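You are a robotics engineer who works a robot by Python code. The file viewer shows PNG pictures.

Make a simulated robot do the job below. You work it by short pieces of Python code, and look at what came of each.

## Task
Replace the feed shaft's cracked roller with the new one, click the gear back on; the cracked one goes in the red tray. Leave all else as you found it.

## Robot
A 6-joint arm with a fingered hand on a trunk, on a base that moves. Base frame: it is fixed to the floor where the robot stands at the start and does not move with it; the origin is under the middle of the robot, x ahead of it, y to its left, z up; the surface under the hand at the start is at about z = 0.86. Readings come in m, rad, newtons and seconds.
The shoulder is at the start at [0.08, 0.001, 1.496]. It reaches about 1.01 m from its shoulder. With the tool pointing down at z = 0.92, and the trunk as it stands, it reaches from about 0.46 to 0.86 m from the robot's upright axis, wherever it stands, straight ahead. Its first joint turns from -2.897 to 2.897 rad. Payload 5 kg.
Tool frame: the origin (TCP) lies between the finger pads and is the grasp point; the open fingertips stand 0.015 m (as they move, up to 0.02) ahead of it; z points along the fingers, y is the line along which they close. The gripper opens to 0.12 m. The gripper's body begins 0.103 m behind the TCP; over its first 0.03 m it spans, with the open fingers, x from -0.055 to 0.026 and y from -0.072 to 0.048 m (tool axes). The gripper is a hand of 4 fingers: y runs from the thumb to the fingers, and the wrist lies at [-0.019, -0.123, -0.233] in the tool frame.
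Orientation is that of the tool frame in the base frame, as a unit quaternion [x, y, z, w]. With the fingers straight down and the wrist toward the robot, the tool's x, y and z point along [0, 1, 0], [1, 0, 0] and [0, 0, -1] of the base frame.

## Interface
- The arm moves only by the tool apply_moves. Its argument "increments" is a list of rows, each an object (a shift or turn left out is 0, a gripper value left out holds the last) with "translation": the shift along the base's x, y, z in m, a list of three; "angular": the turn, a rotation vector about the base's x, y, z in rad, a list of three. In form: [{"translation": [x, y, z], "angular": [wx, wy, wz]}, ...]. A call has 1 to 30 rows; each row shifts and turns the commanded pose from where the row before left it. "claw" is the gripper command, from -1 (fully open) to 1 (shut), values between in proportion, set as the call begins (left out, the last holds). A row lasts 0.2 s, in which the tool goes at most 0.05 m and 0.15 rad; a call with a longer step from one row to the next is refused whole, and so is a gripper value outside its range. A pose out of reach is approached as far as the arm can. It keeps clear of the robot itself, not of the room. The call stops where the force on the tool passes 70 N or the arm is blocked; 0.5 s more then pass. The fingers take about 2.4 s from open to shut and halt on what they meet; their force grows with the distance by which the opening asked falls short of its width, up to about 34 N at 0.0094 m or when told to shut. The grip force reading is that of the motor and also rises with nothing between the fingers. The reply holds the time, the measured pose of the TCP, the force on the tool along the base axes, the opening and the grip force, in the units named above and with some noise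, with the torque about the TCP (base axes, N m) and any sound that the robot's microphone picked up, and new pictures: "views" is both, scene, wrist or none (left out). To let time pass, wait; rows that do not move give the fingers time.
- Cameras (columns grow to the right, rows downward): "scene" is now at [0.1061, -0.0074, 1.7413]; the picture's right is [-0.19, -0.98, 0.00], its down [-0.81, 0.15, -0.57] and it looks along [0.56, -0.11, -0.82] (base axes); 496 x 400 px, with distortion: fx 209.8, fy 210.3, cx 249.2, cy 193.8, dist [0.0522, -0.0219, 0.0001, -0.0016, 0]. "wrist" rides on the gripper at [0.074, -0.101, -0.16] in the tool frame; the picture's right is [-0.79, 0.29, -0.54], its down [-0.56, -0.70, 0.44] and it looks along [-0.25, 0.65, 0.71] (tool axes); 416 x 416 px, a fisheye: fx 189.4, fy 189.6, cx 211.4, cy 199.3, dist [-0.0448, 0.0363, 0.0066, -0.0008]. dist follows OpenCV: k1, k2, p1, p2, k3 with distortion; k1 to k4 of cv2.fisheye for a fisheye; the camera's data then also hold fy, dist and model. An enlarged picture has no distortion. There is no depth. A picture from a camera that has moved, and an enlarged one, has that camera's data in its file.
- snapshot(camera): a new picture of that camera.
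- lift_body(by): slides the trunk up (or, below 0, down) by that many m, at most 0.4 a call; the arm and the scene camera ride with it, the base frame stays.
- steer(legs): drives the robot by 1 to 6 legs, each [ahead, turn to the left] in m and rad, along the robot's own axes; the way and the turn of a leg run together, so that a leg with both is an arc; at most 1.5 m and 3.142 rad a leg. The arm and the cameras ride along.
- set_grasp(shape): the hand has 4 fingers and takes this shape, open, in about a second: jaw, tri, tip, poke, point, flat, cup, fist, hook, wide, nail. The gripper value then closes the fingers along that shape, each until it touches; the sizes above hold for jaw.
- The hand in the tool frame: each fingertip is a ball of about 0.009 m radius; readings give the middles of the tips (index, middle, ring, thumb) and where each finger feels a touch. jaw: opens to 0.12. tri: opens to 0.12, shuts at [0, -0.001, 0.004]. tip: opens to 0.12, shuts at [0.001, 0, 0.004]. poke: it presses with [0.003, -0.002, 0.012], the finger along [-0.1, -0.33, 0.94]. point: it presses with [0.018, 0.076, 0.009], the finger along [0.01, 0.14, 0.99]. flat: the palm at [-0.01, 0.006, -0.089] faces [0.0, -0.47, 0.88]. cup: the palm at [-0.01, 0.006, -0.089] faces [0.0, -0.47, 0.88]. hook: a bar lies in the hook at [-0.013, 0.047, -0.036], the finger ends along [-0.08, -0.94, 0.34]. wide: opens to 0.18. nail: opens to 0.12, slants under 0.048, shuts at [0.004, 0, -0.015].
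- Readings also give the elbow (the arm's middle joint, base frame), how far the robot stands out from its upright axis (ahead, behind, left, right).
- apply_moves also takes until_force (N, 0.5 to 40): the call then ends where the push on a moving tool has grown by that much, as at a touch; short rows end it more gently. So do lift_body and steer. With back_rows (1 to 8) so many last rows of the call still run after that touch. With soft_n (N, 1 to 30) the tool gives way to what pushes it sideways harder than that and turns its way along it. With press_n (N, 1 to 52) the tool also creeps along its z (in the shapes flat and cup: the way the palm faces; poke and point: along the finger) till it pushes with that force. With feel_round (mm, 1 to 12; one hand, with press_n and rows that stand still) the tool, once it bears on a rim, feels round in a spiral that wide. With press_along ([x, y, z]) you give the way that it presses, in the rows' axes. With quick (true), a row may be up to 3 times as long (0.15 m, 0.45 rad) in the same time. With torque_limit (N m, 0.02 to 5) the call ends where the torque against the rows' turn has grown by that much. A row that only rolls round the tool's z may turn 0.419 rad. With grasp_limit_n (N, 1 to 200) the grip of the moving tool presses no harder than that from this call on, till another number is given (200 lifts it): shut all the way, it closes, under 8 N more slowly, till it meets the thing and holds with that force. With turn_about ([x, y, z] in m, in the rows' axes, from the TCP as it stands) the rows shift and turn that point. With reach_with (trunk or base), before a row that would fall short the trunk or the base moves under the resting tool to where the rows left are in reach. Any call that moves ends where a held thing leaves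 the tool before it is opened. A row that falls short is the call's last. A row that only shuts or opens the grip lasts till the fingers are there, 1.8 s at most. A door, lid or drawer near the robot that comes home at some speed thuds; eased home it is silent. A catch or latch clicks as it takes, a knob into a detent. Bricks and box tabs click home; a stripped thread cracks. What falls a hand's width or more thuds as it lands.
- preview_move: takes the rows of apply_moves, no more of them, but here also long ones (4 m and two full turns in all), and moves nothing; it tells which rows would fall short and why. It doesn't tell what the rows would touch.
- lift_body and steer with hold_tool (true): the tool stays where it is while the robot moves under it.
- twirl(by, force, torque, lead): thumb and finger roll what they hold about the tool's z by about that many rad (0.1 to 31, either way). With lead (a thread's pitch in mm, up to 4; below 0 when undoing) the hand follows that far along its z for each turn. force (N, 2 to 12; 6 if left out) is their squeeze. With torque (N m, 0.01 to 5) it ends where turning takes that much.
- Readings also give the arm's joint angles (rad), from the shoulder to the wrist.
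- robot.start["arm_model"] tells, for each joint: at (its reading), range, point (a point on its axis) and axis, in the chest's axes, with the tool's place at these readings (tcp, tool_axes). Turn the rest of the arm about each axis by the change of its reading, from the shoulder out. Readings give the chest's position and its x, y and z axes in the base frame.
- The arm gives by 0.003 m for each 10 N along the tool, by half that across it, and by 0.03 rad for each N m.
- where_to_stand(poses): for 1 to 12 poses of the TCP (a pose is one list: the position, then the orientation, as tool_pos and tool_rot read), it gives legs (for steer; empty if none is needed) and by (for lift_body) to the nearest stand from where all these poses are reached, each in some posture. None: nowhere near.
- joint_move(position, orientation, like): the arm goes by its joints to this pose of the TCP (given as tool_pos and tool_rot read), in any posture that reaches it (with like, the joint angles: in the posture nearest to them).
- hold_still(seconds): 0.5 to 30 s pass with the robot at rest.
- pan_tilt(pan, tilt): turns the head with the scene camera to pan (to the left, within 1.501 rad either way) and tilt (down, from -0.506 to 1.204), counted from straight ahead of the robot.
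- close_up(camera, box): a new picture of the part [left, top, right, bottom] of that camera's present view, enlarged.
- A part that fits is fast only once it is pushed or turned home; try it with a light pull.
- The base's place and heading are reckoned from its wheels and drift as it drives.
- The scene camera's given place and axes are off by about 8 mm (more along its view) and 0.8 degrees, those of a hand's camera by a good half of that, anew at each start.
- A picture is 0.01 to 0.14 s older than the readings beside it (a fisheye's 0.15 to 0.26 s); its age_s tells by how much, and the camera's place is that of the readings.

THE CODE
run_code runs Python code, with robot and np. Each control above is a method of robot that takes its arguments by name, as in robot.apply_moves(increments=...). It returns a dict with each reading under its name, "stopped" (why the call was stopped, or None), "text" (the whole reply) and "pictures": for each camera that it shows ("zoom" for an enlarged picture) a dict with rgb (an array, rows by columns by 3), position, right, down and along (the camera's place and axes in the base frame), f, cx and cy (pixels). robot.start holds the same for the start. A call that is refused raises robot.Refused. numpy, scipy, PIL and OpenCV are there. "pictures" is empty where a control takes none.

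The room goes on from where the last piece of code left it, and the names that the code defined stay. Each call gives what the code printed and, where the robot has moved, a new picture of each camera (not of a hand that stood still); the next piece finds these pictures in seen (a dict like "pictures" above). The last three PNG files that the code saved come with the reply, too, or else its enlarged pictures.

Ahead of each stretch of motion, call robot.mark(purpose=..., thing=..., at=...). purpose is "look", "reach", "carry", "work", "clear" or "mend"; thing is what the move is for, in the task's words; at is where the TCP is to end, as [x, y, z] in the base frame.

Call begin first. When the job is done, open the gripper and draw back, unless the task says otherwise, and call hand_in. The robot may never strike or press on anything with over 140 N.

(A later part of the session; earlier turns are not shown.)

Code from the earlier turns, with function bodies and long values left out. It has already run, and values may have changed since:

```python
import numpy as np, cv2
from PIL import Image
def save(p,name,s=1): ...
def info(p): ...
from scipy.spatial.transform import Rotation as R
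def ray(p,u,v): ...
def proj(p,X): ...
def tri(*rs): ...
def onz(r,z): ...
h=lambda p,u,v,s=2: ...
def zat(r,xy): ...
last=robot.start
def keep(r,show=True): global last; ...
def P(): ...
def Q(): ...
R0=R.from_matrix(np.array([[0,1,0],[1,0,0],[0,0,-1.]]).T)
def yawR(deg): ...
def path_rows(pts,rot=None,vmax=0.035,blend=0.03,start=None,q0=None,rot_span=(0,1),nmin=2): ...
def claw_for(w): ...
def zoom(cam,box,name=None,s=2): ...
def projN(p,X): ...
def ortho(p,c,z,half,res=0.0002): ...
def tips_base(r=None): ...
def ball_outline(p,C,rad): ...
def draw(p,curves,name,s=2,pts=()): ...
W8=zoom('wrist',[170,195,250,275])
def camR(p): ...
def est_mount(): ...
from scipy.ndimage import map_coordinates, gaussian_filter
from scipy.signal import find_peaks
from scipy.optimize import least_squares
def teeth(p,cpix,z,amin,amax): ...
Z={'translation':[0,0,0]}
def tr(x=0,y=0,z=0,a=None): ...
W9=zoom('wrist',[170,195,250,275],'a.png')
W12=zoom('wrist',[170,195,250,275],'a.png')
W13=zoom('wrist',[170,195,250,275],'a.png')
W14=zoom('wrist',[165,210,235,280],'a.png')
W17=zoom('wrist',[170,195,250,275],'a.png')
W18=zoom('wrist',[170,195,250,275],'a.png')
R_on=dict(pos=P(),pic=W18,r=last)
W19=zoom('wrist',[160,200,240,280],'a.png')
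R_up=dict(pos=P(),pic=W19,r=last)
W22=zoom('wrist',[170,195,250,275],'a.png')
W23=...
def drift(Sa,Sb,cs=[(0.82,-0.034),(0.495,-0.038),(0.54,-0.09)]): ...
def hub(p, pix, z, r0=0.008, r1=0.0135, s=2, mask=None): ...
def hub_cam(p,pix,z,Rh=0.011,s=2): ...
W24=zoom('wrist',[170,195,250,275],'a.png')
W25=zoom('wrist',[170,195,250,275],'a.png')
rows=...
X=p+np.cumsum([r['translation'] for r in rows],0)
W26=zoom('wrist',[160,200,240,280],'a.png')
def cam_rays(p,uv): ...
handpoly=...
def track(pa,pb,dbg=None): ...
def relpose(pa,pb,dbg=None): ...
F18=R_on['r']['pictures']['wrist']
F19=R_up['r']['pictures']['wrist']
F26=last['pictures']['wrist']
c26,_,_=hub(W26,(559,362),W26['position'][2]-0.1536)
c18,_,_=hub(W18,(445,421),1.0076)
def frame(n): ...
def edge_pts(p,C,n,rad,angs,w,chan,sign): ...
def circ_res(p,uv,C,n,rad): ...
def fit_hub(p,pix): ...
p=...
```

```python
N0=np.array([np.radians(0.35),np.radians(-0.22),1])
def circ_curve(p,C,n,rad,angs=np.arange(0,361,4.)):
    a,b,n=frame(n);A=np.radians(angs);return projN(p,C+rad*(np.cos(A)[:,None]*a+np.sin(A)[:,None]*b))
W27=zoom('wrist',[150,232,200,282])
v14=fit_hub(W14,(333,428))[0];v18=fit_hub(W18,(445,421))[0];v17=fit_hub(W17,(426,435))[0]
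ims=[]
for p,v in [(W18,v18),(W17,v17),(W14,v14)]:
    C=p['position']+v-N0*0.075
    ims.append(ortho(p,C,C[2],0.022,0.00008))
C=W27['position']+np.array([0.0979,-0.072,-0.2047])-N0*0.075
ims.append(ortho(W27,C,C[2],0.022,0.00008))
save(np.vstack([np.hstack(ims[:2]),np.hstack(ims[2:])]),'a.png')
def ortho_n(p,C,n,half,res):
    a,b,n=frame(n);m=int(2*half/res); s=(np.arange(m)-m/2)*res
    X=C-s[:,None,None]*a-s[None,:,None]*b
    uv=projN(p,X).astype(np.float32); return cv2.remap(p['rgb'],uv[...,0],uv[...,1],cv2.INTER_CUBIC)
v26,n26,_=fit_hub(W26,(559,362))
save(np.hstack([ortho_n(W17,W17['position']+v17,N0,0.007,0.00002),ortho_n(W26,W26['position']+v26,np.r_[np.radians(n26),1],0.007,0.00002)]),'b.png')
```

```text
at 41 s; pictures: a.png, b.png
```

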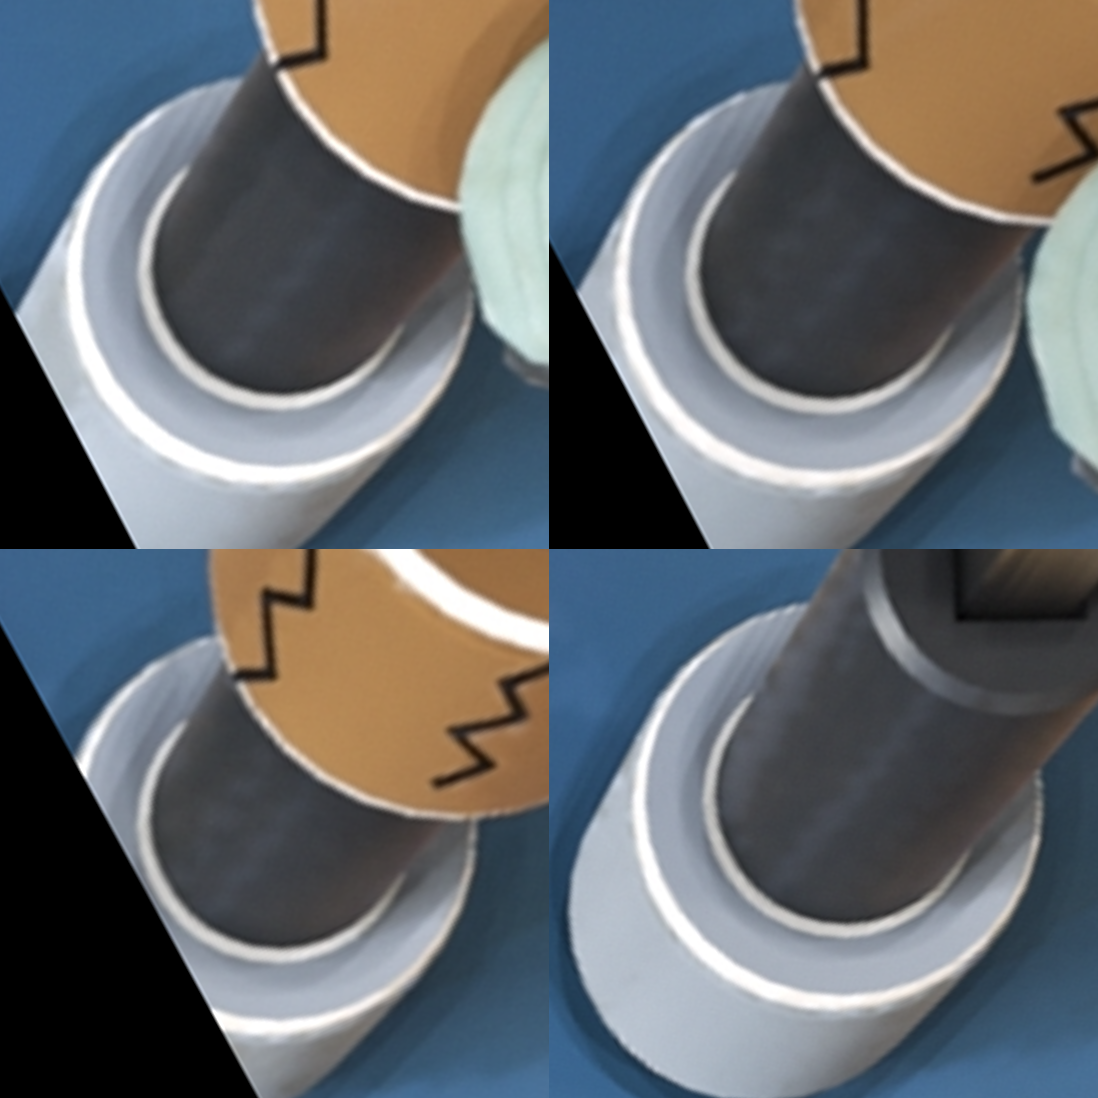

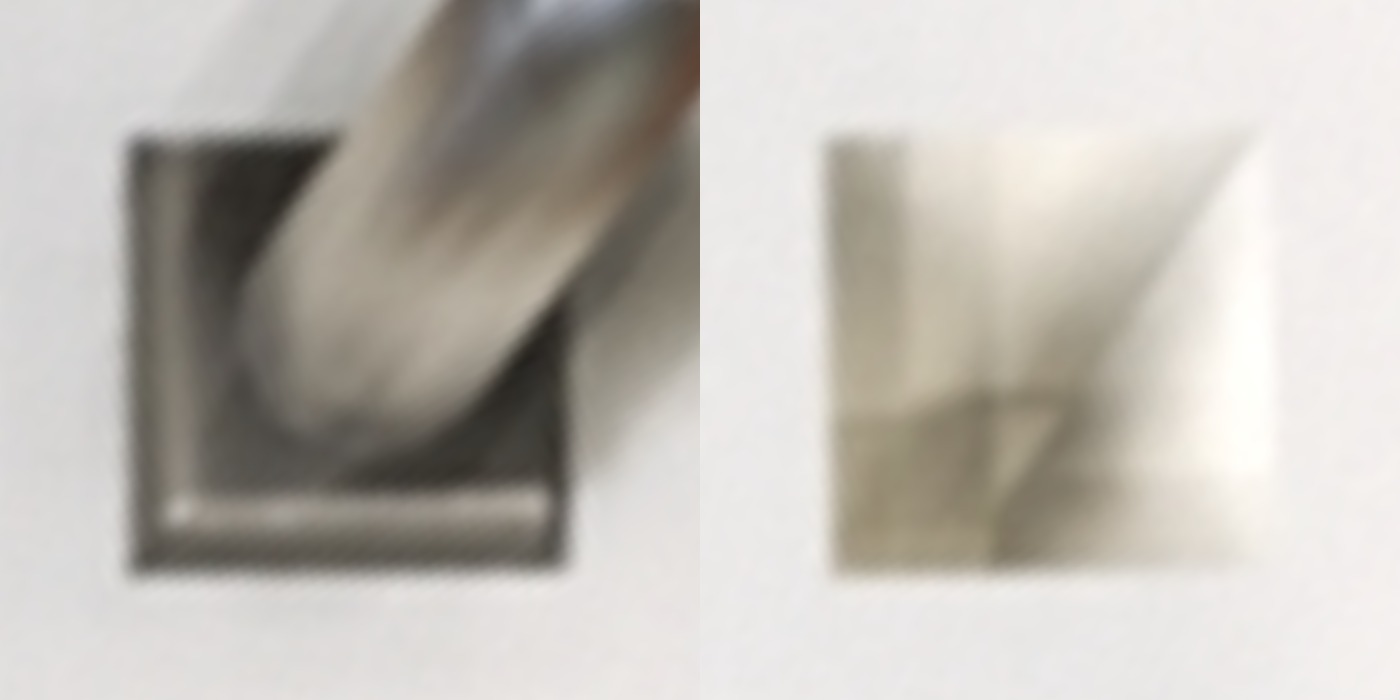

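```python
def fit_low(p,v0,fixz=False):
    C=p['position']+v0
    for it in range(3):
        w=0.0012 if it==0 else 0.0007
        u1=edge_pts(p,C,N0,0.011,np.arange(62,232,2.),w,[.3,.3,.4],-1)
        u2=edge_pts(p,C,N0,0.0156,np.arange(60,225,2.),w,[.3,.3,.4],+1)
        def rs(q):
            Cc=np.r_[q[:2],C[2] if fixz else q[2]]
            return np.r_[circ_res(p,u1,Cc,N0,0.011),circ_res(p,u2,Cc,N0,0.0155)]
        f=least_squares(rs,C,loss='cauchy',f_scale=0.05,x_scale=1e-3); C=np.r_[f.x[:2],C[2] if fixz else f.x[2]]
    return C-p['position'],np.median(abs(f.fun)),np.median(f.fun[:len(u1)]),np.median(f.fun[len(u1):])
for nm,p,v in [('18',W18,v18),('17',W17,v17)]:
    for fz in (False,True):
        r=fit_low(p,v-N0*0.075,fz); print(nm,fz,(r[0]-(v-N0*0.075))*1000,r[1:])
v0=np.array([0.0979+0.002,-0.072-0.0011,-0.2047])-N0*0.075
for fz in (False,True):
    r=fit_low(W27,v0,fz); print(fz,r, 'axis at seated top',r[0]+N0*0.075)
print('held top',v26,'held bottom',v26-0.03*np.r_[np.radians(n26),1])
```

```text
18 False [-1.1069  0.8227  3.4655] (np.float64(0.03875230287667293), np.float64(-0.05652111130476957), np.float64(0.02230284946264094))
18 True [ 0.2312 -0.0811  0.    ] (np.float64(0.06166745683253497), np.float64(-0.03858899064343273), np.float64(0.10212922651888293))
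17 False [-1.6601  1.1557  4.2837] (np.float64(0.06401985048222741), np.float64(-0.0551030631247406), np.float64(0.0667275947444472))
17 True [-0.054  -0.0224  0.    ] (np.float64(0.0738090735288837), np.float64(-0.016479309466488692), np.float64(0.1918111939566182))
False (array([ 0.0974, -0.0717, -0.2736]), np.float64(0.06573183448440982), np.float64(-0.07104991568457168), np.float64(0.05044984511554454)) axis at seated top [ 0.0979 -0.072  -0.1986]
True (array([ 0.0992, -0.073 , -0.2797]), np.float64(0.11761228750955655), np.float64(-0.15613437089329224), np.float64(0.08232118595996249)) axis at seated top [ 0.0997 -0.0733 -0.2047]
held top [ 0.0972 -0.0725 -0.1522] held bottom [ 0.0969 -0.0735 -0.1822]
at 41 s; pictures: none, as the robot has not moved
```

```python
robot.mark(purpose='work',thing='new roller',at=[0.5895,-0.1315,1.0])
w=np.array([0.033,-0.001,-0.008])
rows=[tr(0.0012,0.0003,-0.001,w/2),tr(0.0012,0.0003,-0.002,w/2)]+[tr(0,0,-0.003)]*4+[tr(0,0,-0.002),tr(0,0,-0.001)]
keep(robot.apply_moves(increments=rows,turn_about=[0,0,-0.022],until_force=4,views='both'))
W28=zoom('wrist',[160,200,240,280],'a.png');W29=zoom('wrist',[150,230,205,285])
pix=(proj(W28,W28['position']+camR(W28)@camR(W26).T@v26)+.5)*2-.5
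v28,n28,e=fit_hub(W28,pix); nn=np.r_[np.radians(n28),1]; print(v28,n28,e)
dz=W28['position'][2]-W26['position'][2]; print('dz',dz)
```

```text
t: 42.9
tool_pos: [0.5902, -0.1298, 1.0352]
tool_rot: [0.71, 0.704, 0.011, -0.008]
contact_force: [-0.9, 0.1, -0.1]
wrist_torque: [0.01, 0.02, -0.01]
grip_width: 0.0236
gripper_force: 12.1
shape: tri
fingertips: [[0.0121, 0.0176, 0.0048], [-0.0115, 0.0193, 0.004], [-0.0333, -0.0051, -0.0779], [-0.0017, -0.0237, 0.0028]]
touch: [[0.0079, 0.0144, 0.0058], [-0.0079, 0.014, 0.0045], -, [-0.0012, -0.0167, 0.0036]]
joint angles: [0.394, 0.195, 0.0, 1.986, 0.244, -1.576, -0.29]
elbow: [0.1878, -0.0437, 1.1036]
joints allow a turn about the tool's z of: [1.571, -1.222]
trunk travel left (down, up): [-0.775, 0.065]
robot x, y, heading: [-0.0022, -0.0009, 0.009]
stands out: [0.656, 0.296, 0.338, 0.338]
chest position: [0.0008, 0.0021, 1.4958]
chest axes: [[1.0, 0.0077, 0.0002], [-0.0077, 1.0, -0.0005], [-0.0002, 0.0005, 1.0]]
head pan, tilt: [-0.194, 0.962]
[ 0.0978 -0.0691 -0.1537] [ 0.1934 -0.0804] 0.012825409163843594
dz -0.01540000000000008
at 43 s; pictures: scene, wrist, a.png
```

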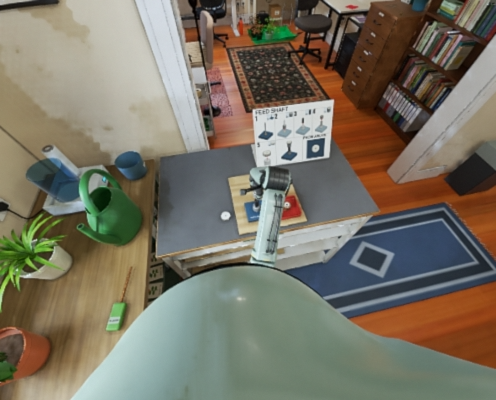

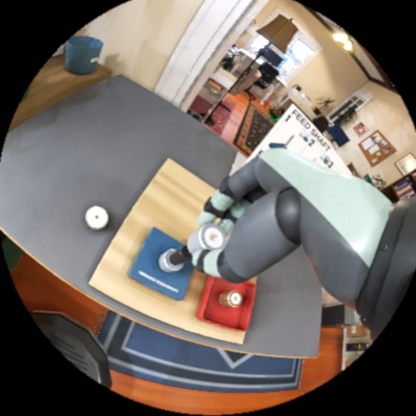

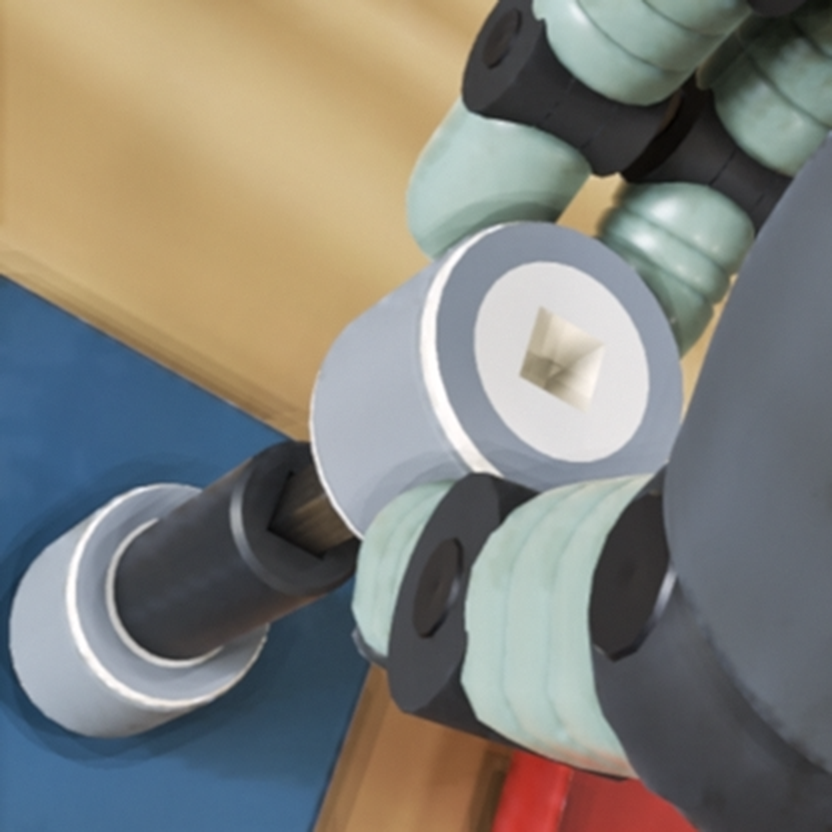

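```python
zs=-0.204-dz
v0=np.array([0.0978,-0.0695,zs])-N0*0.075
for it in range(2): v0=fit_low(W29,v0,True)[0]
for fz in (False,True):
    r=fit_low(W29,v0,fz); print(fz,r, 'axis at seated top',r[0]+N0*0.075)
print('held bottom',v28-0.03*nn)
F28=last['pictures']['wrist']
w_,t_,t0,n_,e_,sd=relpose(F18,F28); print(w_,t_,t0,n_,e_,sd)
b=t_+R.from_rotvec(w_).apply(v28-0.03*nn); print('feature based offset',b-v18)
C=W29['position']+v0
A=ortho(W29,C,C[2],0.022,0.00008)
C2=C+N0*0.045
B=ortho(W29,C2,C2[2],0.011,0.00004)
C3=W27['position']+np.array([0.0995,-0.0731,-0.204])-N0*0.03
D=ortho(W27,C3,C3[2],0.011,0.00004)
save(np.hstack([A,B,D]),'a.png')
save(np.hstack([ortho_n(W17,W17['position']+v17,N0,0.007,0.00002),ortho_n(W28,W28['position']+v28,nn,0.007,0.00002)]),'b.png')
```

```text
False (array([ 0.0954, -0.0681, -0.2585]), np.float64(0.06292680014605666), np.float64(-0.06159551185141825), np.float64(0.06279771783698242)) axis at seated top [ 0.0959 -0.0684 -0.1835]
True (array([ 0.0971, -0.0693, -0.2636]), np.float64(0.09523011590365035), np.float64(-0.021505883881207596), np.float64(0.20235023543439812)) axis at seated top [ 0.0976 -0.0696 -0.1886]
held bottom [ 0.0977 -0.0691 -0.1837]
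[ 0.0013  0.0038 -0.0009] [ 0.0017 -0.0023  0.0349] [ 0.0008 -0.0012  0.0349] 254 0.10963296338825289 [0.0005 0.0005 0.0001 0.0003 0.0002]
feature based offset [0.0007 0.0002 0.0052]
at 43 s; pictures: a.png, b.png
```

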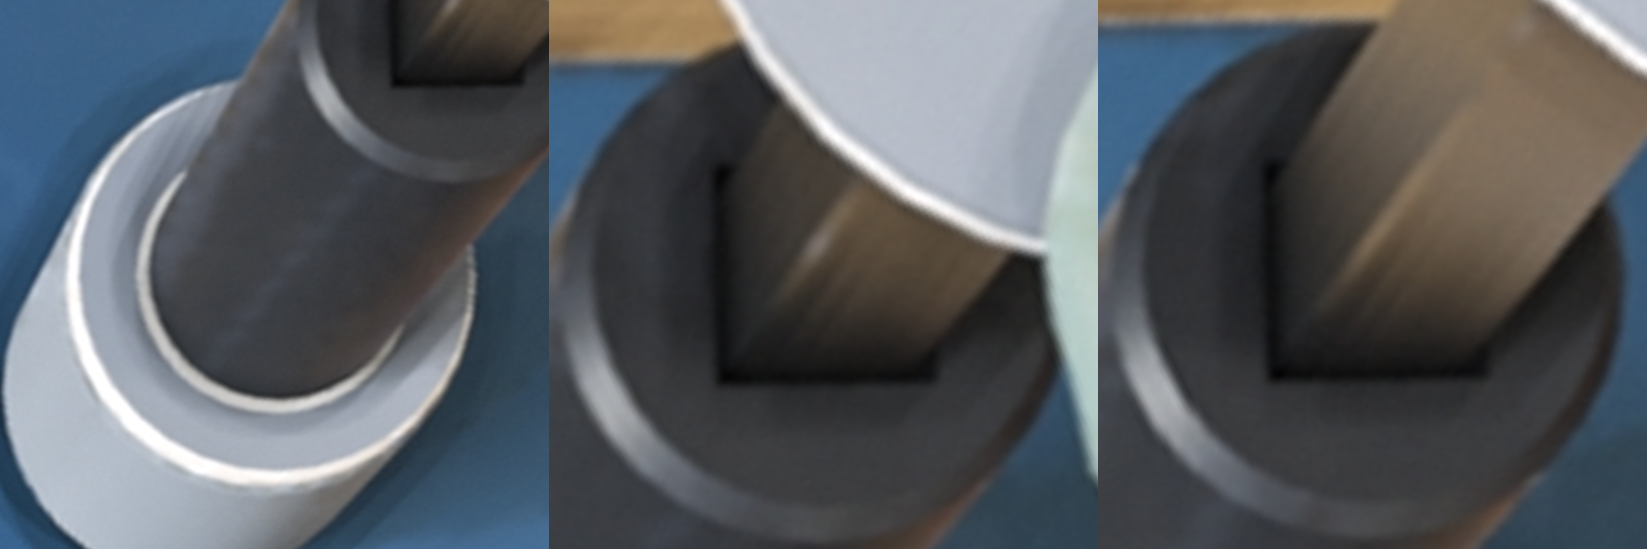

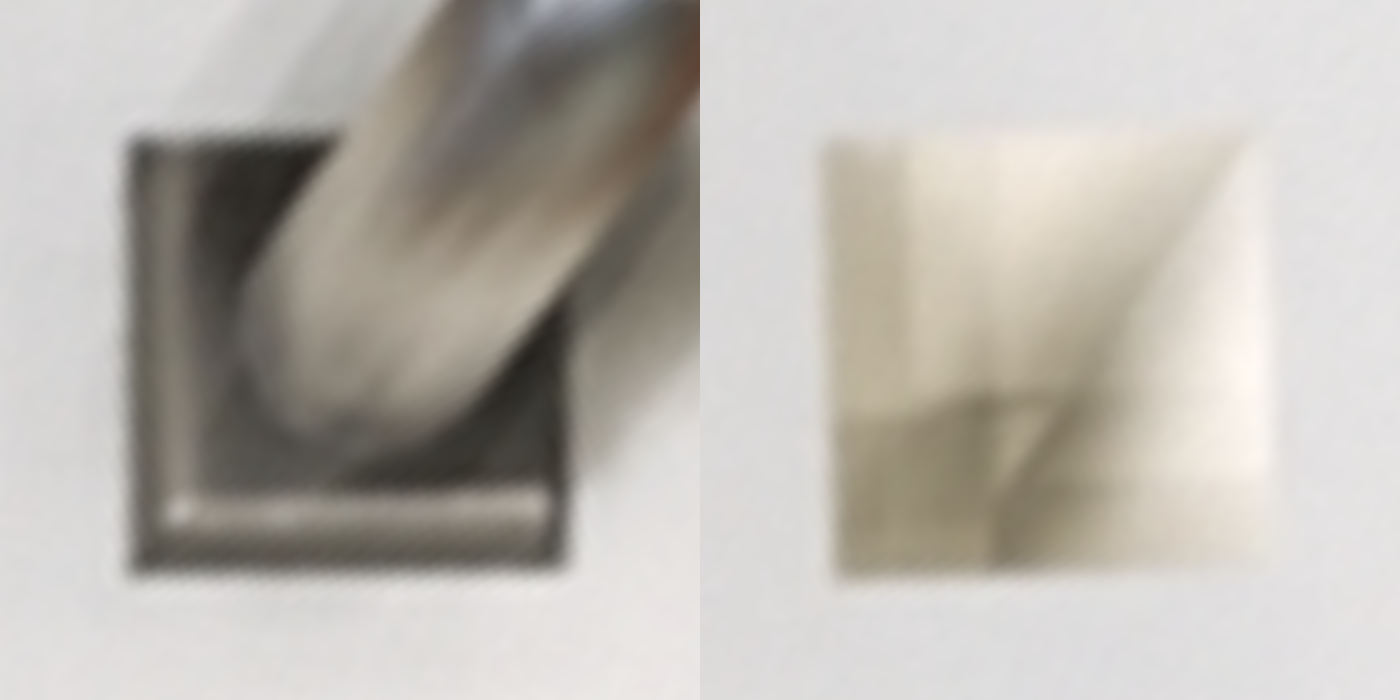

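```python
rows=[tr(-0.0003,-0.0004,-0.001,[0,0,-0.014])]+[tr(0,0,-0.0015)]*4+[tr(0,0,-0.003)]*8+[tr(0,0,-0.0015)]*6
keep(robot.apply_moves(increments=rows,until_force=5,views='both'))
W30=zoom('wrist',[170,195,250,275],'a.png')
pix=(proj(W30,W30['position']+camR(W30)@camR(W28).T@v28)+.5)*2-.5
v30,n30,e=fit_hub(W30,pix); print(v30,n30,e,W30['position']+v30,W18['position']+v18)
```

```text
t: 47.3
tool_pos: [0.5905, -0.1307, 1.0005]
tool_rot: [0.716, 0.698, 0.01, -0.013]
contact_force: [-0.4, -0.5, 0.6]
wrist_torque: [-0.05, -0.01, 0.02]
grip_width: 0.0243
gripper_force: 12.1
shape: tri
fingertips: [[0.0102, 0.0193, 0.0046], [-0.0115, 0.0193, 0.004], [-0.0333, -0.0051, -0.0779], [0.0003, -0.0234, 0.003]]
touch: [[0.0073, 0.0137, 0.0052], [-0.0081, 0.014, 0.0043], -, [-0.0016, -0.016, 0.0027]]
joint angles: [0.394, 0.159, 0.0, 1.922, 0.241, -1.48, -0.298]
elbow: [0.1799, -0.0385, 1.0989]
joints allow a turn about the tool's z of: [1.745, -1.396]
trunk travel left (down, up): [-0.775, 0.065]
robot x, y, heading: [-0.0022, -0.0008, 0.011]
stands out: [0.656, 0.296, 0.338, 0.338]
chest position: [0.0006, 0.002, 1.4957]
chest axes: [[1.0, 0.0084, 0.0004], [-0.0084, 1.0, -0.0004], [-0.0004, 0.0004, 1.0]]
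head pan, tilt: [-0.194, 0.962]
stopped in row 19: the force on the tool changed by as much as was asked; the commanded pose now lies on the row's line, as far along as the tool got
[ 0.0961 -0.0696 -0.1545] [ 0.683  -0.5798] 0.015689653641050294 [ 0.5882 -0.1315  1.0079] [ 0.5861 -0.1308  1.0068]
at 47 s; pictures: scene, wrist, a.png
```

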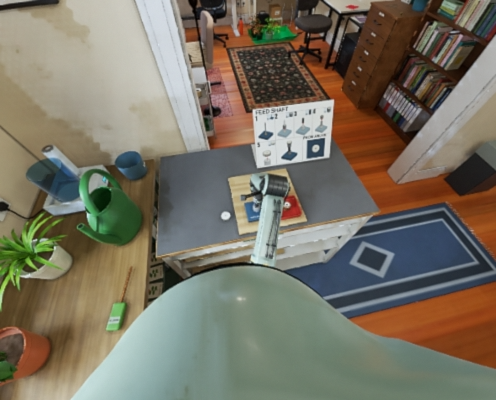

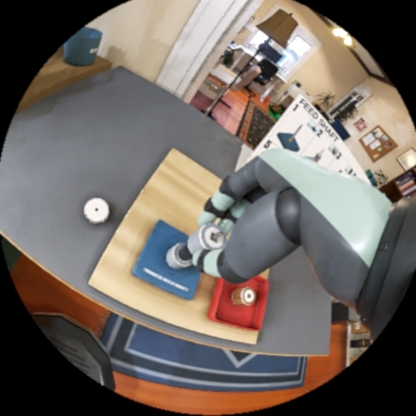

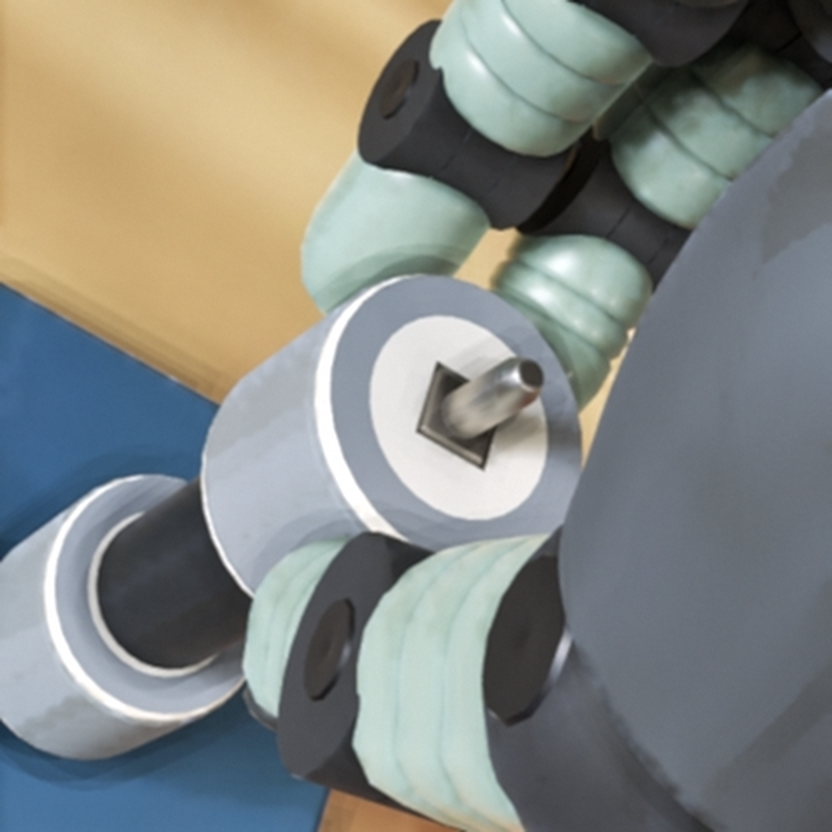

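```python
robot.mark(purpose='clear',thing='new roller',at=[0.59,-0.131,1.06])
keep(robot.apply_moves(increments=[Z,Z],claw=claw_for(0.058),views='wrist'),False)
print(last['grip_width'],last.get('touch'),last['t'],last['contact_force'])
W31=zoom('wrist',[170,195,250,275],'a.png')
v31,n31,e=fit_hub(W31,(458,418)); print(v31,n31,W31['position']+v31)
save(np.hstack([ortho_n(W17,W17['position']+v17,N0,0.014,0.00004),ortho_n(W31,W31['position']+v31,N0,0.014,0.00004)]),'b.png')
# gear geometry from the earlier pictures
def fit_gear(p,pix,angs,Rg=0.0212):
    z=p['position'][2]-0.157
    c=onz(h(p,*pix),z)
    A=np.radians(np.arange(angs[0],angs[1],0.25)); rr=np.arange(0.016,0.025,0.00003)
    X=np.stack([c[0]+np.outer(np.cos(A),rr),c[1]+np.outer(np.sin(A),rr),np.full((len(A),len(rr)),z)],-1)
    uv=projN(p,X); b=map_coordinates(p['rgb'][...,0].astype(float),[uv[...,1],uv[...,0]],order=3)
    out=[]
    for row in b:
        th=row[:20].mean()-35
        out.append(rr[np.argmax(row<th)])
    out=gaussian_filter(np.array(out),1.5)
    pk,_=find_peaks(out,distance=30,prominence=0.001)
    return c-p['position'],np.degrees(A[pk]),out[pk]*1000
for nm,p,pix in [('8',W8,(429,417)),('9',W9,(436,419)),('12',W12,(439,423)),('13',W13,(402,440))]:
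    print(nm,p['position'],fit_gear(p,pix,(-80,30)))
```

```text
0.0574 None 49.0 [0.7, 0.3, 0.9]
[ 0.0956 -0.0698 -0.1534] [ 0.4224 -0.1185] [ 0.5861 -0.1302  1.0075]
8 [ 0.4898 -0.058   1.1766] (array([ 0.0984, -0.0723, -0.157 ]), array([-58.  , -21.25,   3.5 ,  16.  ]), array([24.5628, 23.5857, 24.1422, 24.705 ]))
9 [ 0.4899 -0.0582  1.1758] (array([ 0.0983, -0.0731, -0.157 ]), array([-51.  , -33.  , -19.75,  -7.5 ,   8.  ,  18.5 ]), array([24.5709, 21.1984, 21.2521, 21.2166, 22.4036, 21.264 ]))
12 [0.4984 0.0875 1.0362] (array([ 0.0994, -0.072 , -0.157 ]), array([-68.5 , -57.25, -45.  , -31.25, -17.75,  -6.  ,   7.  ,  19.5 ]), array([19.8453, 21.2159, 21.2134, 21.2932, 23.8388, 21.3284, 21.338 ,
       21.2787]))
13 [0.4986 0.0879 1.0365] (array([ 0.0948, -0.0684, -0.157 ]), array([-71.5, -58.5, -45.5, -32.5, -19.5,  -6.5,   6.5,  19.5]), array([20.1677, 20.1823, 20.1679, 20.1928, 20.1834, 20.2195, 20.274 ,
       20.3624]))
at 49 s; pictures: scene, wrist, a.png, b.png
```

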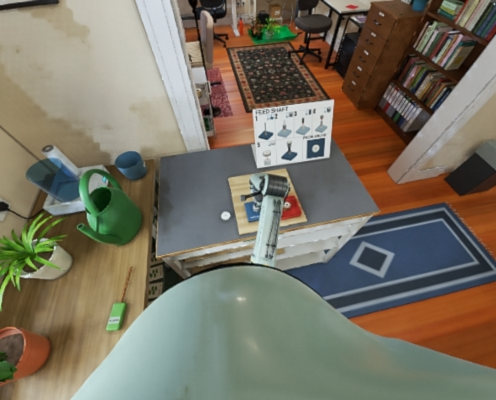

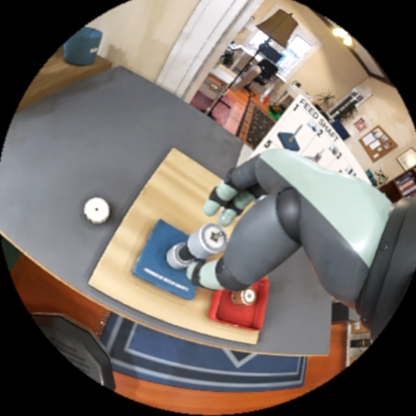

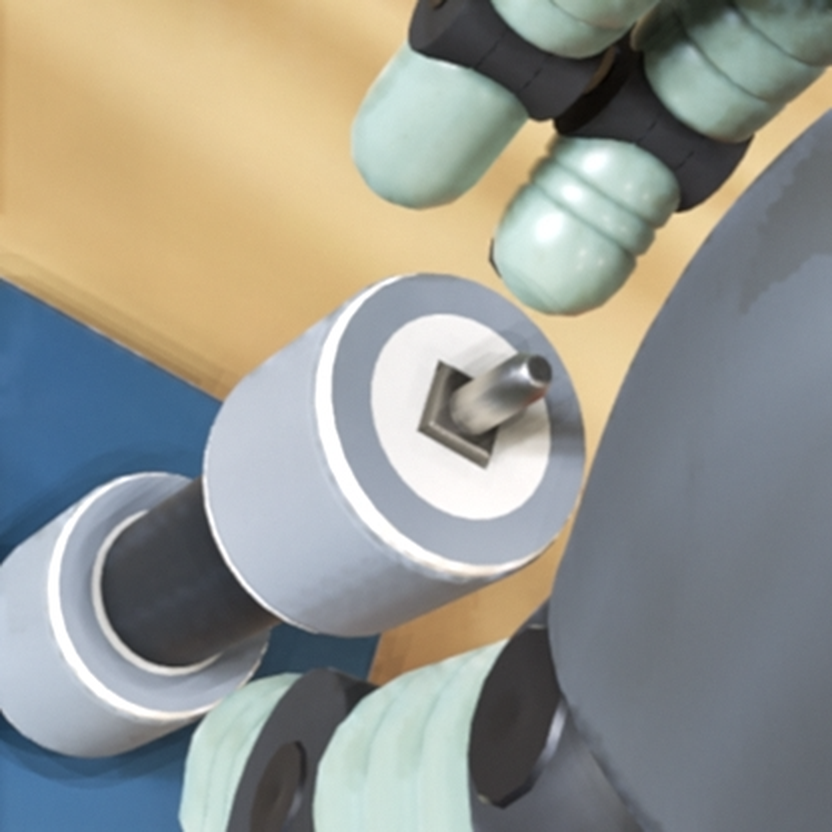

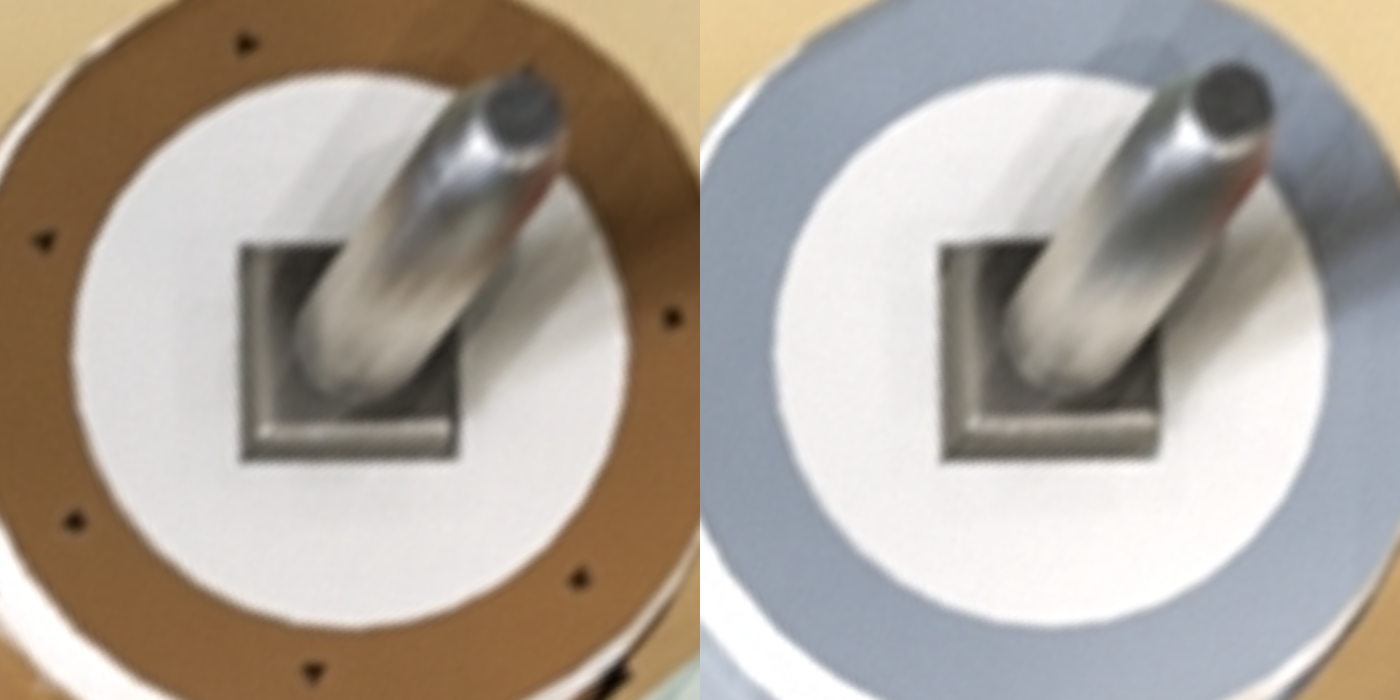

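```python
R_new=dict(pos=P(),pic=W31,r=last,v=v31)
robot.mark(purpose='reach',thing='gear',at=[0.5996,0.0154,0.874])
RG=R.from_rotvec([0,-0.028,0])*R0
p=P()
rows=path_rows([[p[0],p[1],1.075],[0.5996,0.0154,1.03],[0.5996,0.0154,0.897]],RG,vmax=0.036,blend=0.035,rot_span=(0.25,0.9))
X=p+np.cumsum([r['translation'] for r in rows],0); print(X)
keep(robot.apply_moves(increments=rows,claw=claw_for(0.05),views='both'))
W32=zoom('wrist',[165,200,245,280],'a.png');print(info(W32))
```

```text
[[ 0.5905 -0.1308  1.0041]
 [ 0.5905 -0.1308  1.0178]
 [ 0.5905 -0.1308  1.0388]
 [ 0.591  -0.1227  1.0634]
 [ 0.5929 -0.0927  1.0633]
 [ 0.5949 -0.0601  1.0532]
 [ 0.597  -0.0261  1.0428]
 [ 0.5989  0.0049  1.0264]
 [ 0.5996  0.0154  0.9947]
 [ 0.5996  0.0154  0.9634]
 [ 0.5996  0.0154  0.9366]
 [ 0.5996  0.0154  0.9156]
 [ 0.5996  0.0154  0.9019]
 [ 0.5996  0.0154  0.897 ]]
t: 52.1
tool_pos: [0.5992, 0.0157, 0.8967]
tool_rot: [0.706, 0.708, 0.01, 0.009]
contact_force: [0.3, 0.1, 0.9]
wrist_torque: [-0.04, -0.02, 0.02]
grip_width: 0.0501
gripper_force: 0.0
shape: tri
fingertips: [[0.0108, 0.0338, 0.0054], [-0.0114, 0.0343, 0.0053], [-0.0329, -0.0085, -0.0653], [-0.0001, -0.0353, 0.0023]]
joint angles: [0.028, 0.028, 0.0, 1.761, 0.019, -1.115, -0.023]
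elbow: [0.1318, 0.0045, 1.0902]
joints allow a turn about the tool's z of: [2.094, -2.967]
trunk travel left (down, up): [-0.775, 0.065]
robot x, y, heading: [-0.0022, -0.0007, 0.011]
stands out: [0.676, 0.296, 0.338, 0.338]
chest position: [0.001, 0.0021, 1.4957]
chest axes: [[1.0, 0.008, 0.0001], [-0.008, 1.0, -0.0004], [-0.0001, 0.0004, 1.0]]
head pan, tilt: [-0.194, 0.962]
{'position': array([0.4938, 0.0859, 1.0533]), 'right': array([ 0.2743, -0.791 ,  0.547 ]), 'down': array([-0.6867, -0.5593, -0.4645]), 'along': array([ 0.6733, -0.2482, -0.6965]), 'f': 895.8, 'cx': 242.0, 'cy': -3.8, 'age_s': 0.164, 'rgb': (416, 416, 3), 'tool_pos': array([0.5992, 0.0157, 0.8967]), 'tool_rot': Rotation.from_matrix(array([[-0.0028,  0.9996,  0.0269],
                            [ 1.    ,  0.0028,  0.0015],
                            [ 0.0014,  0.0269, -0.9996]]))}
at 52 s; pictures: scene, wrist, a.png
```

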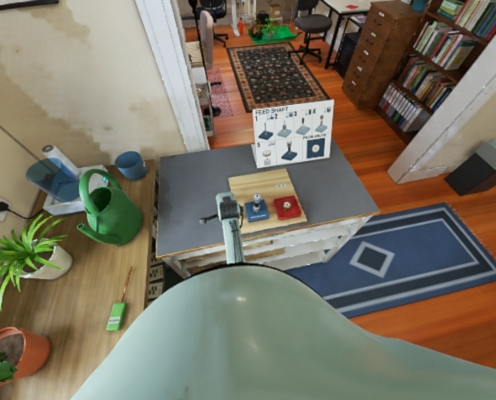

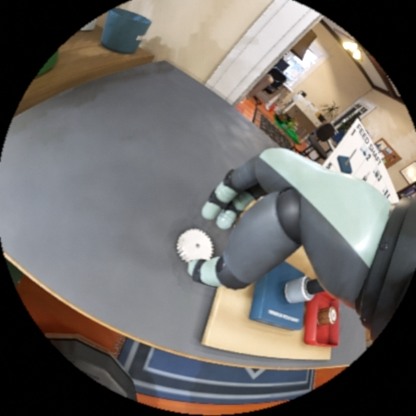

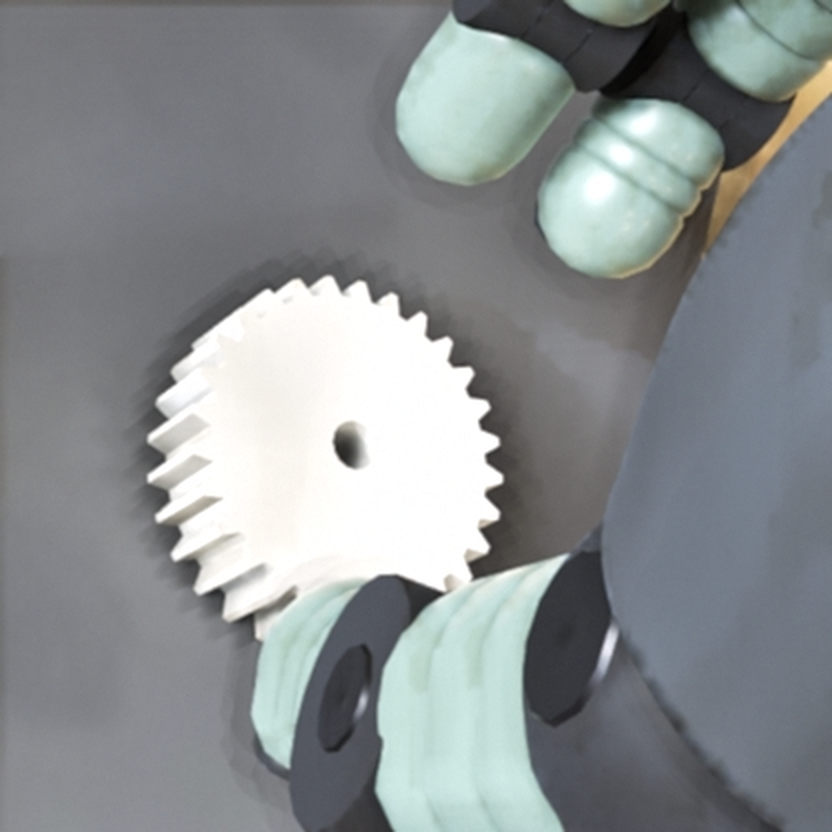

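```python
v,a,r=fit_gear(W32,(353,445),(-80,20)); print(v,a,r)
vg=v*21.1/np.median(r); print('gear top rel cam',vg, W32['position']+vg)
# where the gear's centre sat in the camera frame when held centred, moved down to the tips' level
held=camR(W12).T@np.array([0.0988,-0.0715,-0.156-0.006])
d=vg-camR(W32)@held; print('to go',d)
```

```text
[ 0.0882 -0.0609 -0.157 ] [-71.25 -58.25 -45.75 -32.75 -20.    -7.25   5.75] [18.3077 18.2664 18.2779 18.2731 18.2734 18.2733 18.248 ]
gear top rel cam [ 0.1019 -0.0703 -0.1813] [0.5957 0.0156 0.872 ]
to go [-0.0012  0.001  -0.0219]
at 52 s; pictures: none, as the robot has not moved
```

```python
rows=[tr(-0.0006,0.0005,-0.004)]*2+[tr(0,0,-0.004)]*2+[tr(0,0,-0.0015)]*8
keep(robot.apply_moves(increments=rows,claw=claw_for(0.047),until_force=3,views='wrist'))
W33=zoom('wrist',[170,195,250,275],'a.png');print(info(W33))
```

```text
t: 54.5
tool_pos: [0.5979, 0.0162, 0.876]
tool_rot: [0.707, 0.707, 0.01, 0.009]
contact_force: [1.3, 0.0, 1.1]
wrist_torque: [0.02, 0.03, -0.01]
grip_width: 0.047
gripper_force: 0.0
shape: tri
fingertips: [[0.0108, 0.0333, 0.0056], [-0.011, 0.0328, 0.0052], [-0.0327, -0.0079, -0.066], [0.0, -0.0327, 0.0026]]
touch: [-, -, -, [0.0052, -0.0376, 0.0153]]
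joint angles: [0.024, 0.019, 0.0, 1.71, 0.017, -1.056, -0.023]
elbow: [0.1293, 0.0022, 1.0894]
joints allow a turn about the tool's z of: [2.793, -2.967]
trunk travel left (down, up): [-0.775, 0.065]
robot x, y, heading: [-0.0022, -0.0007, 0.011]
stands out: [0.673, 0.296, 0.338, 0.338]
chest position: [0.0009, 0.002, 1.4957]
chest axes: [[1.0, 0.008, 0.0002], [-0.008, 1.0, -0.0003], [-0.0002, 0.0003, 1.0]]
head pan, tilt: [-0.194, 0.962]
stopped in row 9: the force on the tool changed by as much as was asked; the commanded pose now lies on the row's line, as far along as the tool got
{'position': array([0.4924, 0.0885, 1.0339]), 'right': array([ 0.274 , -0.7903,  0.548 ]), 'down': array([-0.6865, -0.5597, -0.4641]), 'along': array([ 0.6736, -0.249 , -0.6959]), 'f': 908.8, 'cx': 215.4, 'cy': 21.5, 'age_s': 0.164, 'rgb': (416, 416, 3), 'tool_pos': array([0.5979, 0.0162, 0.876 ]), 'tool_rot': Rotation.from_matrix(array([[-0.    ,  0.9996,  0.0269],
                            [ 1.    , -0.    ,  0.0014],
                            [ 0.0014,  0.0269, -0.9996]]))}
at 54 s; pictures: scene, wrist, a.png
```

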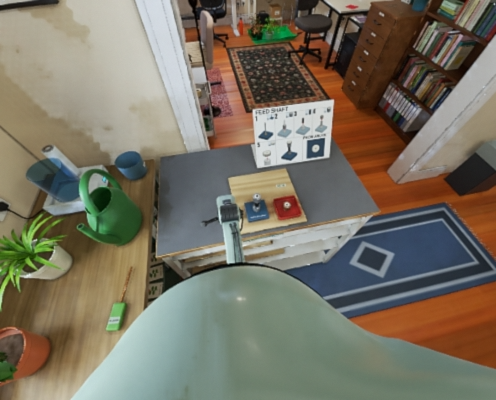

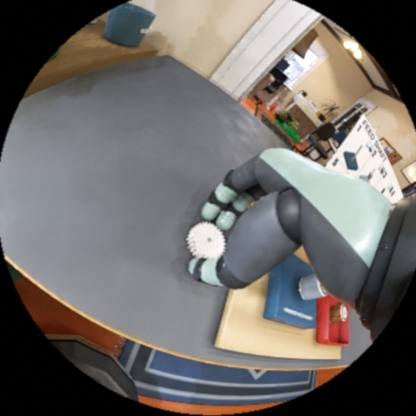

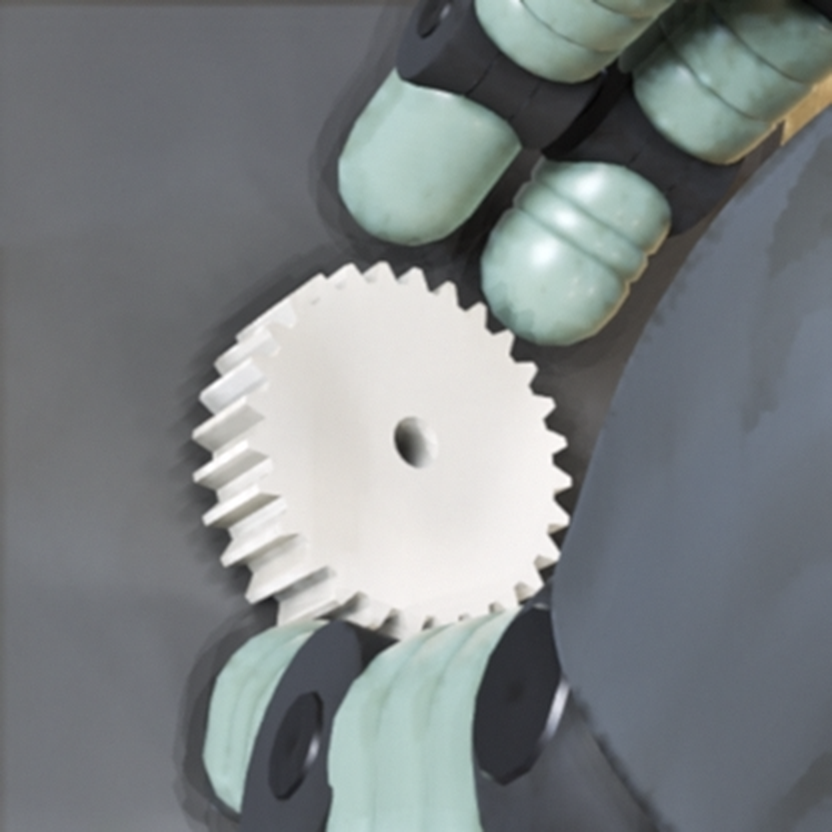

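```python
nail=Q().apply([0.0,-0.0376,0.0153])
keep(robot.apply_moves(increments=[tr(0.0003,0,-0.0003,[0,0.014,0]),tr(0.0003,0,-0.0003,[0,0.014,0])],turn_about=nail.tolist()))
keep(robot.apply_moves(increments=[Z,Z,Z],claw=1,grasp_limit_n=15,views='wrist'))
W34=zoom('wrist',[170,195,250,275],'a.png');print(info(W34))
```

```text
t: 55.4
tool_pos: [0.5999, 0.0153, 0.876]
tool_rot: [0.707, 0.708, 0.001, 0.0]
contact_force: [1.1, -1.4, 3.3]
wrist_torque: [-0.03, -0.01, 0.0]
grip_width: 0.0487
gripper_force: 0.2
shape: tri
fingertips: [[0.0108, 0.0333, 0.0056], [-0.011, 0.0328, 0.0052], [-0.0327, -0.0079, -0.066], [-0.0003, -0.0339, 0.0031]]
touch: [[0.0161, 0.0336, 0.0151], [-0.017, 0.0303, 0.0156], -, [0.0045, -0.0392, 0.0148]]
joint angles: [0.024, 0.038, 0.0, 1.695, 0.012, -1.087, -0.021]
elbow: [0.1346, 0.0016, 1.0919]
joints allow a turn about the tool's z of: [2.793, -2.967]
trunk travel left (down, up): [-0.775, 0.065]
robot x, y, heading: [-0.0022, -0.0006, 0.011]
stands out: [0.676, 0.296, 0.338, 0.338]
chest position: [0.0006, 0.002, 1.4957]
chest axes: [[1.0, 0.008, 0.0004], [-0.008, 1.0, -0.0003], [-0.0004, 0.0003, 1.0]]
head pan, tilt: [-0.194, 0.962]
t: 56.5
tool_pos: [0.6002, 0.0156, 0.8763]
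tool_rot: [0.707, 0.708, 0.001, 0.0]
contact_force: [-1.4, 0.1, 3.6]
mean force: [-0.11, -0.3, 2.64]
wrist_torque: [0.02, 0.04, -0.01]
grip_width: 0.0365
gripper_force: 10.9
shape: tri
fingertips: [[0.011, 0.0239, 0.0051], [-0.0115, 0.0241, 0.0051], [-0.0327, -0.0079, -0.066], [-0.0005, -0.0321, 0.0032]]
touch: [[0.0129, 0.0203, 0.01], [-0.015, 0.021, 0.0132], -, [0.0031, -0.0321, 0.0106]]
joint angles: [0.023, 0.04, 0.0, 1.695, 0.012, -1.087, -0.019]
elbow: [0.1346, 0.0016, 1.0919]
joints allow a turn about the tool's z of: [2.793, -2.967]
trunk travel left (down, up): [-0.775, 0.065]
robot x, y, heading: [-0.0022, -0.0006, 0.011]
stands out: [0.67, 0.296, 0.338, 0.338]
chest position: [0.0009, 0.002, 1.4957]
chest axes: [[1.0, 0.008, 0.0002], [-0.008, 1.0, -0.0003], [-0.0002, 0.0002, 1.0]]
head pan, tilt: [-0.194, 0.962]
{'position': array([0.4981, 0.0874, 1.0359]), 'right': array([ 0.2887, -0.7881,  0.5436]), 'down': array([-0.6978, -0.562 , -0.4442]), 'along': array([ 0.6556, -0.2511, -0.7122]), 'f': 908.8, 'cx': 215.4, 'cy': 21.5, 'age_s': 0.171, 'rgb': (416, 416, 3), 'tool_pos': array([0.6002, 0.0156, 0.8763]), 'tool_rot': Rotation.from_matrix(array([[-0.0014,  1.    ,  0.0014],
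                            [ 1.    ,  0.0014,  0.0014],
                            [ 0.0014,  0.0014, -1.    ]]))}
at 56 s; pictures: scene, wrist, a.png
```

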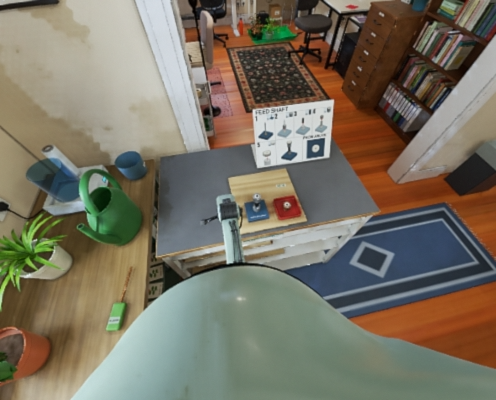

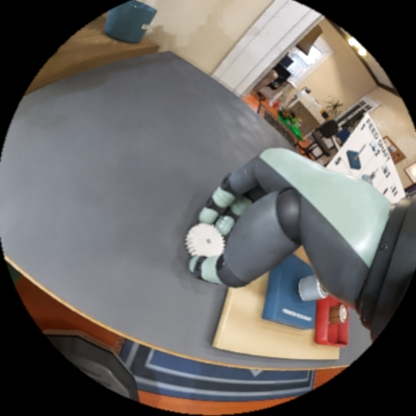

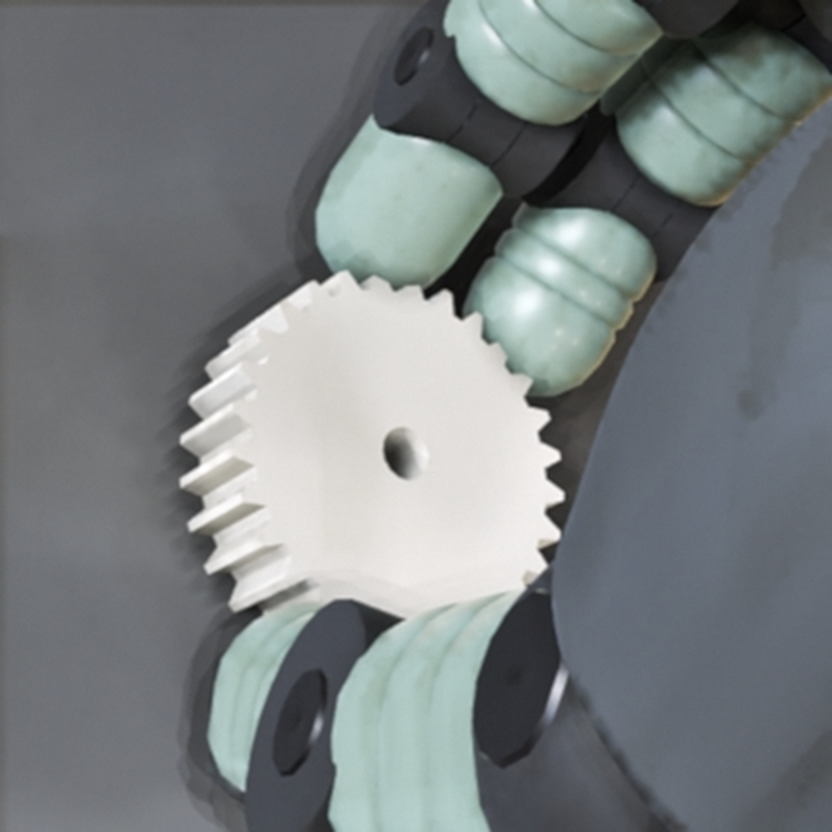

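```python
robot.mark(purpose='carry',thing='gear',at=[0.5895,-0.1315,1.04])
keep(robot.apply_moves(increments=[tr(0,0,0.0005),tr(0,0,0.001),tr(0,0,0.002),tr(0,0,0.003)],views='wrist'))
W35=zoom('wrist',[170,195,250,275],'a.png');print(info(W35))
```

```text
t: 57.8
tool_pos: [0.5992, 0.0157, 0.8807]
tool_rot: [0.707, 0.708, 0.0, 0.0]
contact_force: [-0.7, -0.4, -0.6]
wrist_torque: [-0.02, 0.01, -0.03]
grip_width: 0.0324
gripper_force: 15.2
shape: tri
fingertips: [[0.0112, 0.0229, 0.0045], [-0.0126, 0.0234, 0.0047], [-0.0335, -0.007, -0.0765], [0.0007, -0.0291, 0.004]]
touch: [[0.0089, 0.0162, 0.0052], [-0.0101, 0.0173, 0.0049], -, [0.0, -0.0223, 0.0043]]
joint angles: [0.024, 0.04, 0.0, 1.71, 0.012, -1.103, -0.021]
elbow: [0.1346, 0.0016, 1.0919]
joints allow a turn about the tool's z of: [2.793, -2.967]
trunk travel left (down, up): [-0.775, 0.065]
robot x, y, heading: [-0.0022, -0.0006, 0.011]
stands out: [0.669, 0.296, 0.338, 0.338]
chest position: [0.0012, 0.0019, 1.4957]
chest axes: [[1.0, 0.008, 0.0], [-0.008, 1.0, -0.0002], [0.0, 0.0002, 1.0]]
head pan, tilt: [-0.194, 0.962]
{'position': array([0.4979, 0.0887, 1.0412]), 'right': array([ 0.2894, -0.7898,  0.5407]), 'down': array([-0.6994, -0.5602, -0.4438]), 'along': array([ 0.6534, -0.2498, -0.7146]), 'f': 908.8, 'cx': 215.4, 'cy': 21.5, 'age_s': 0.16, 'rgb': (416, 416, 3), 'tool_pos': array([0.5992, 0.0157, 0.8807]), 'tool_rot': Rotation.from_matrix(array([[-0.0014,  1.    ,  0.    ],
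                            [ 1.    ,  0.0014,  0.    ],
                            [ 0.    ,  0.    , -1.    ]]))}
at 58 s; pictures: scene, wrist, a.png
```

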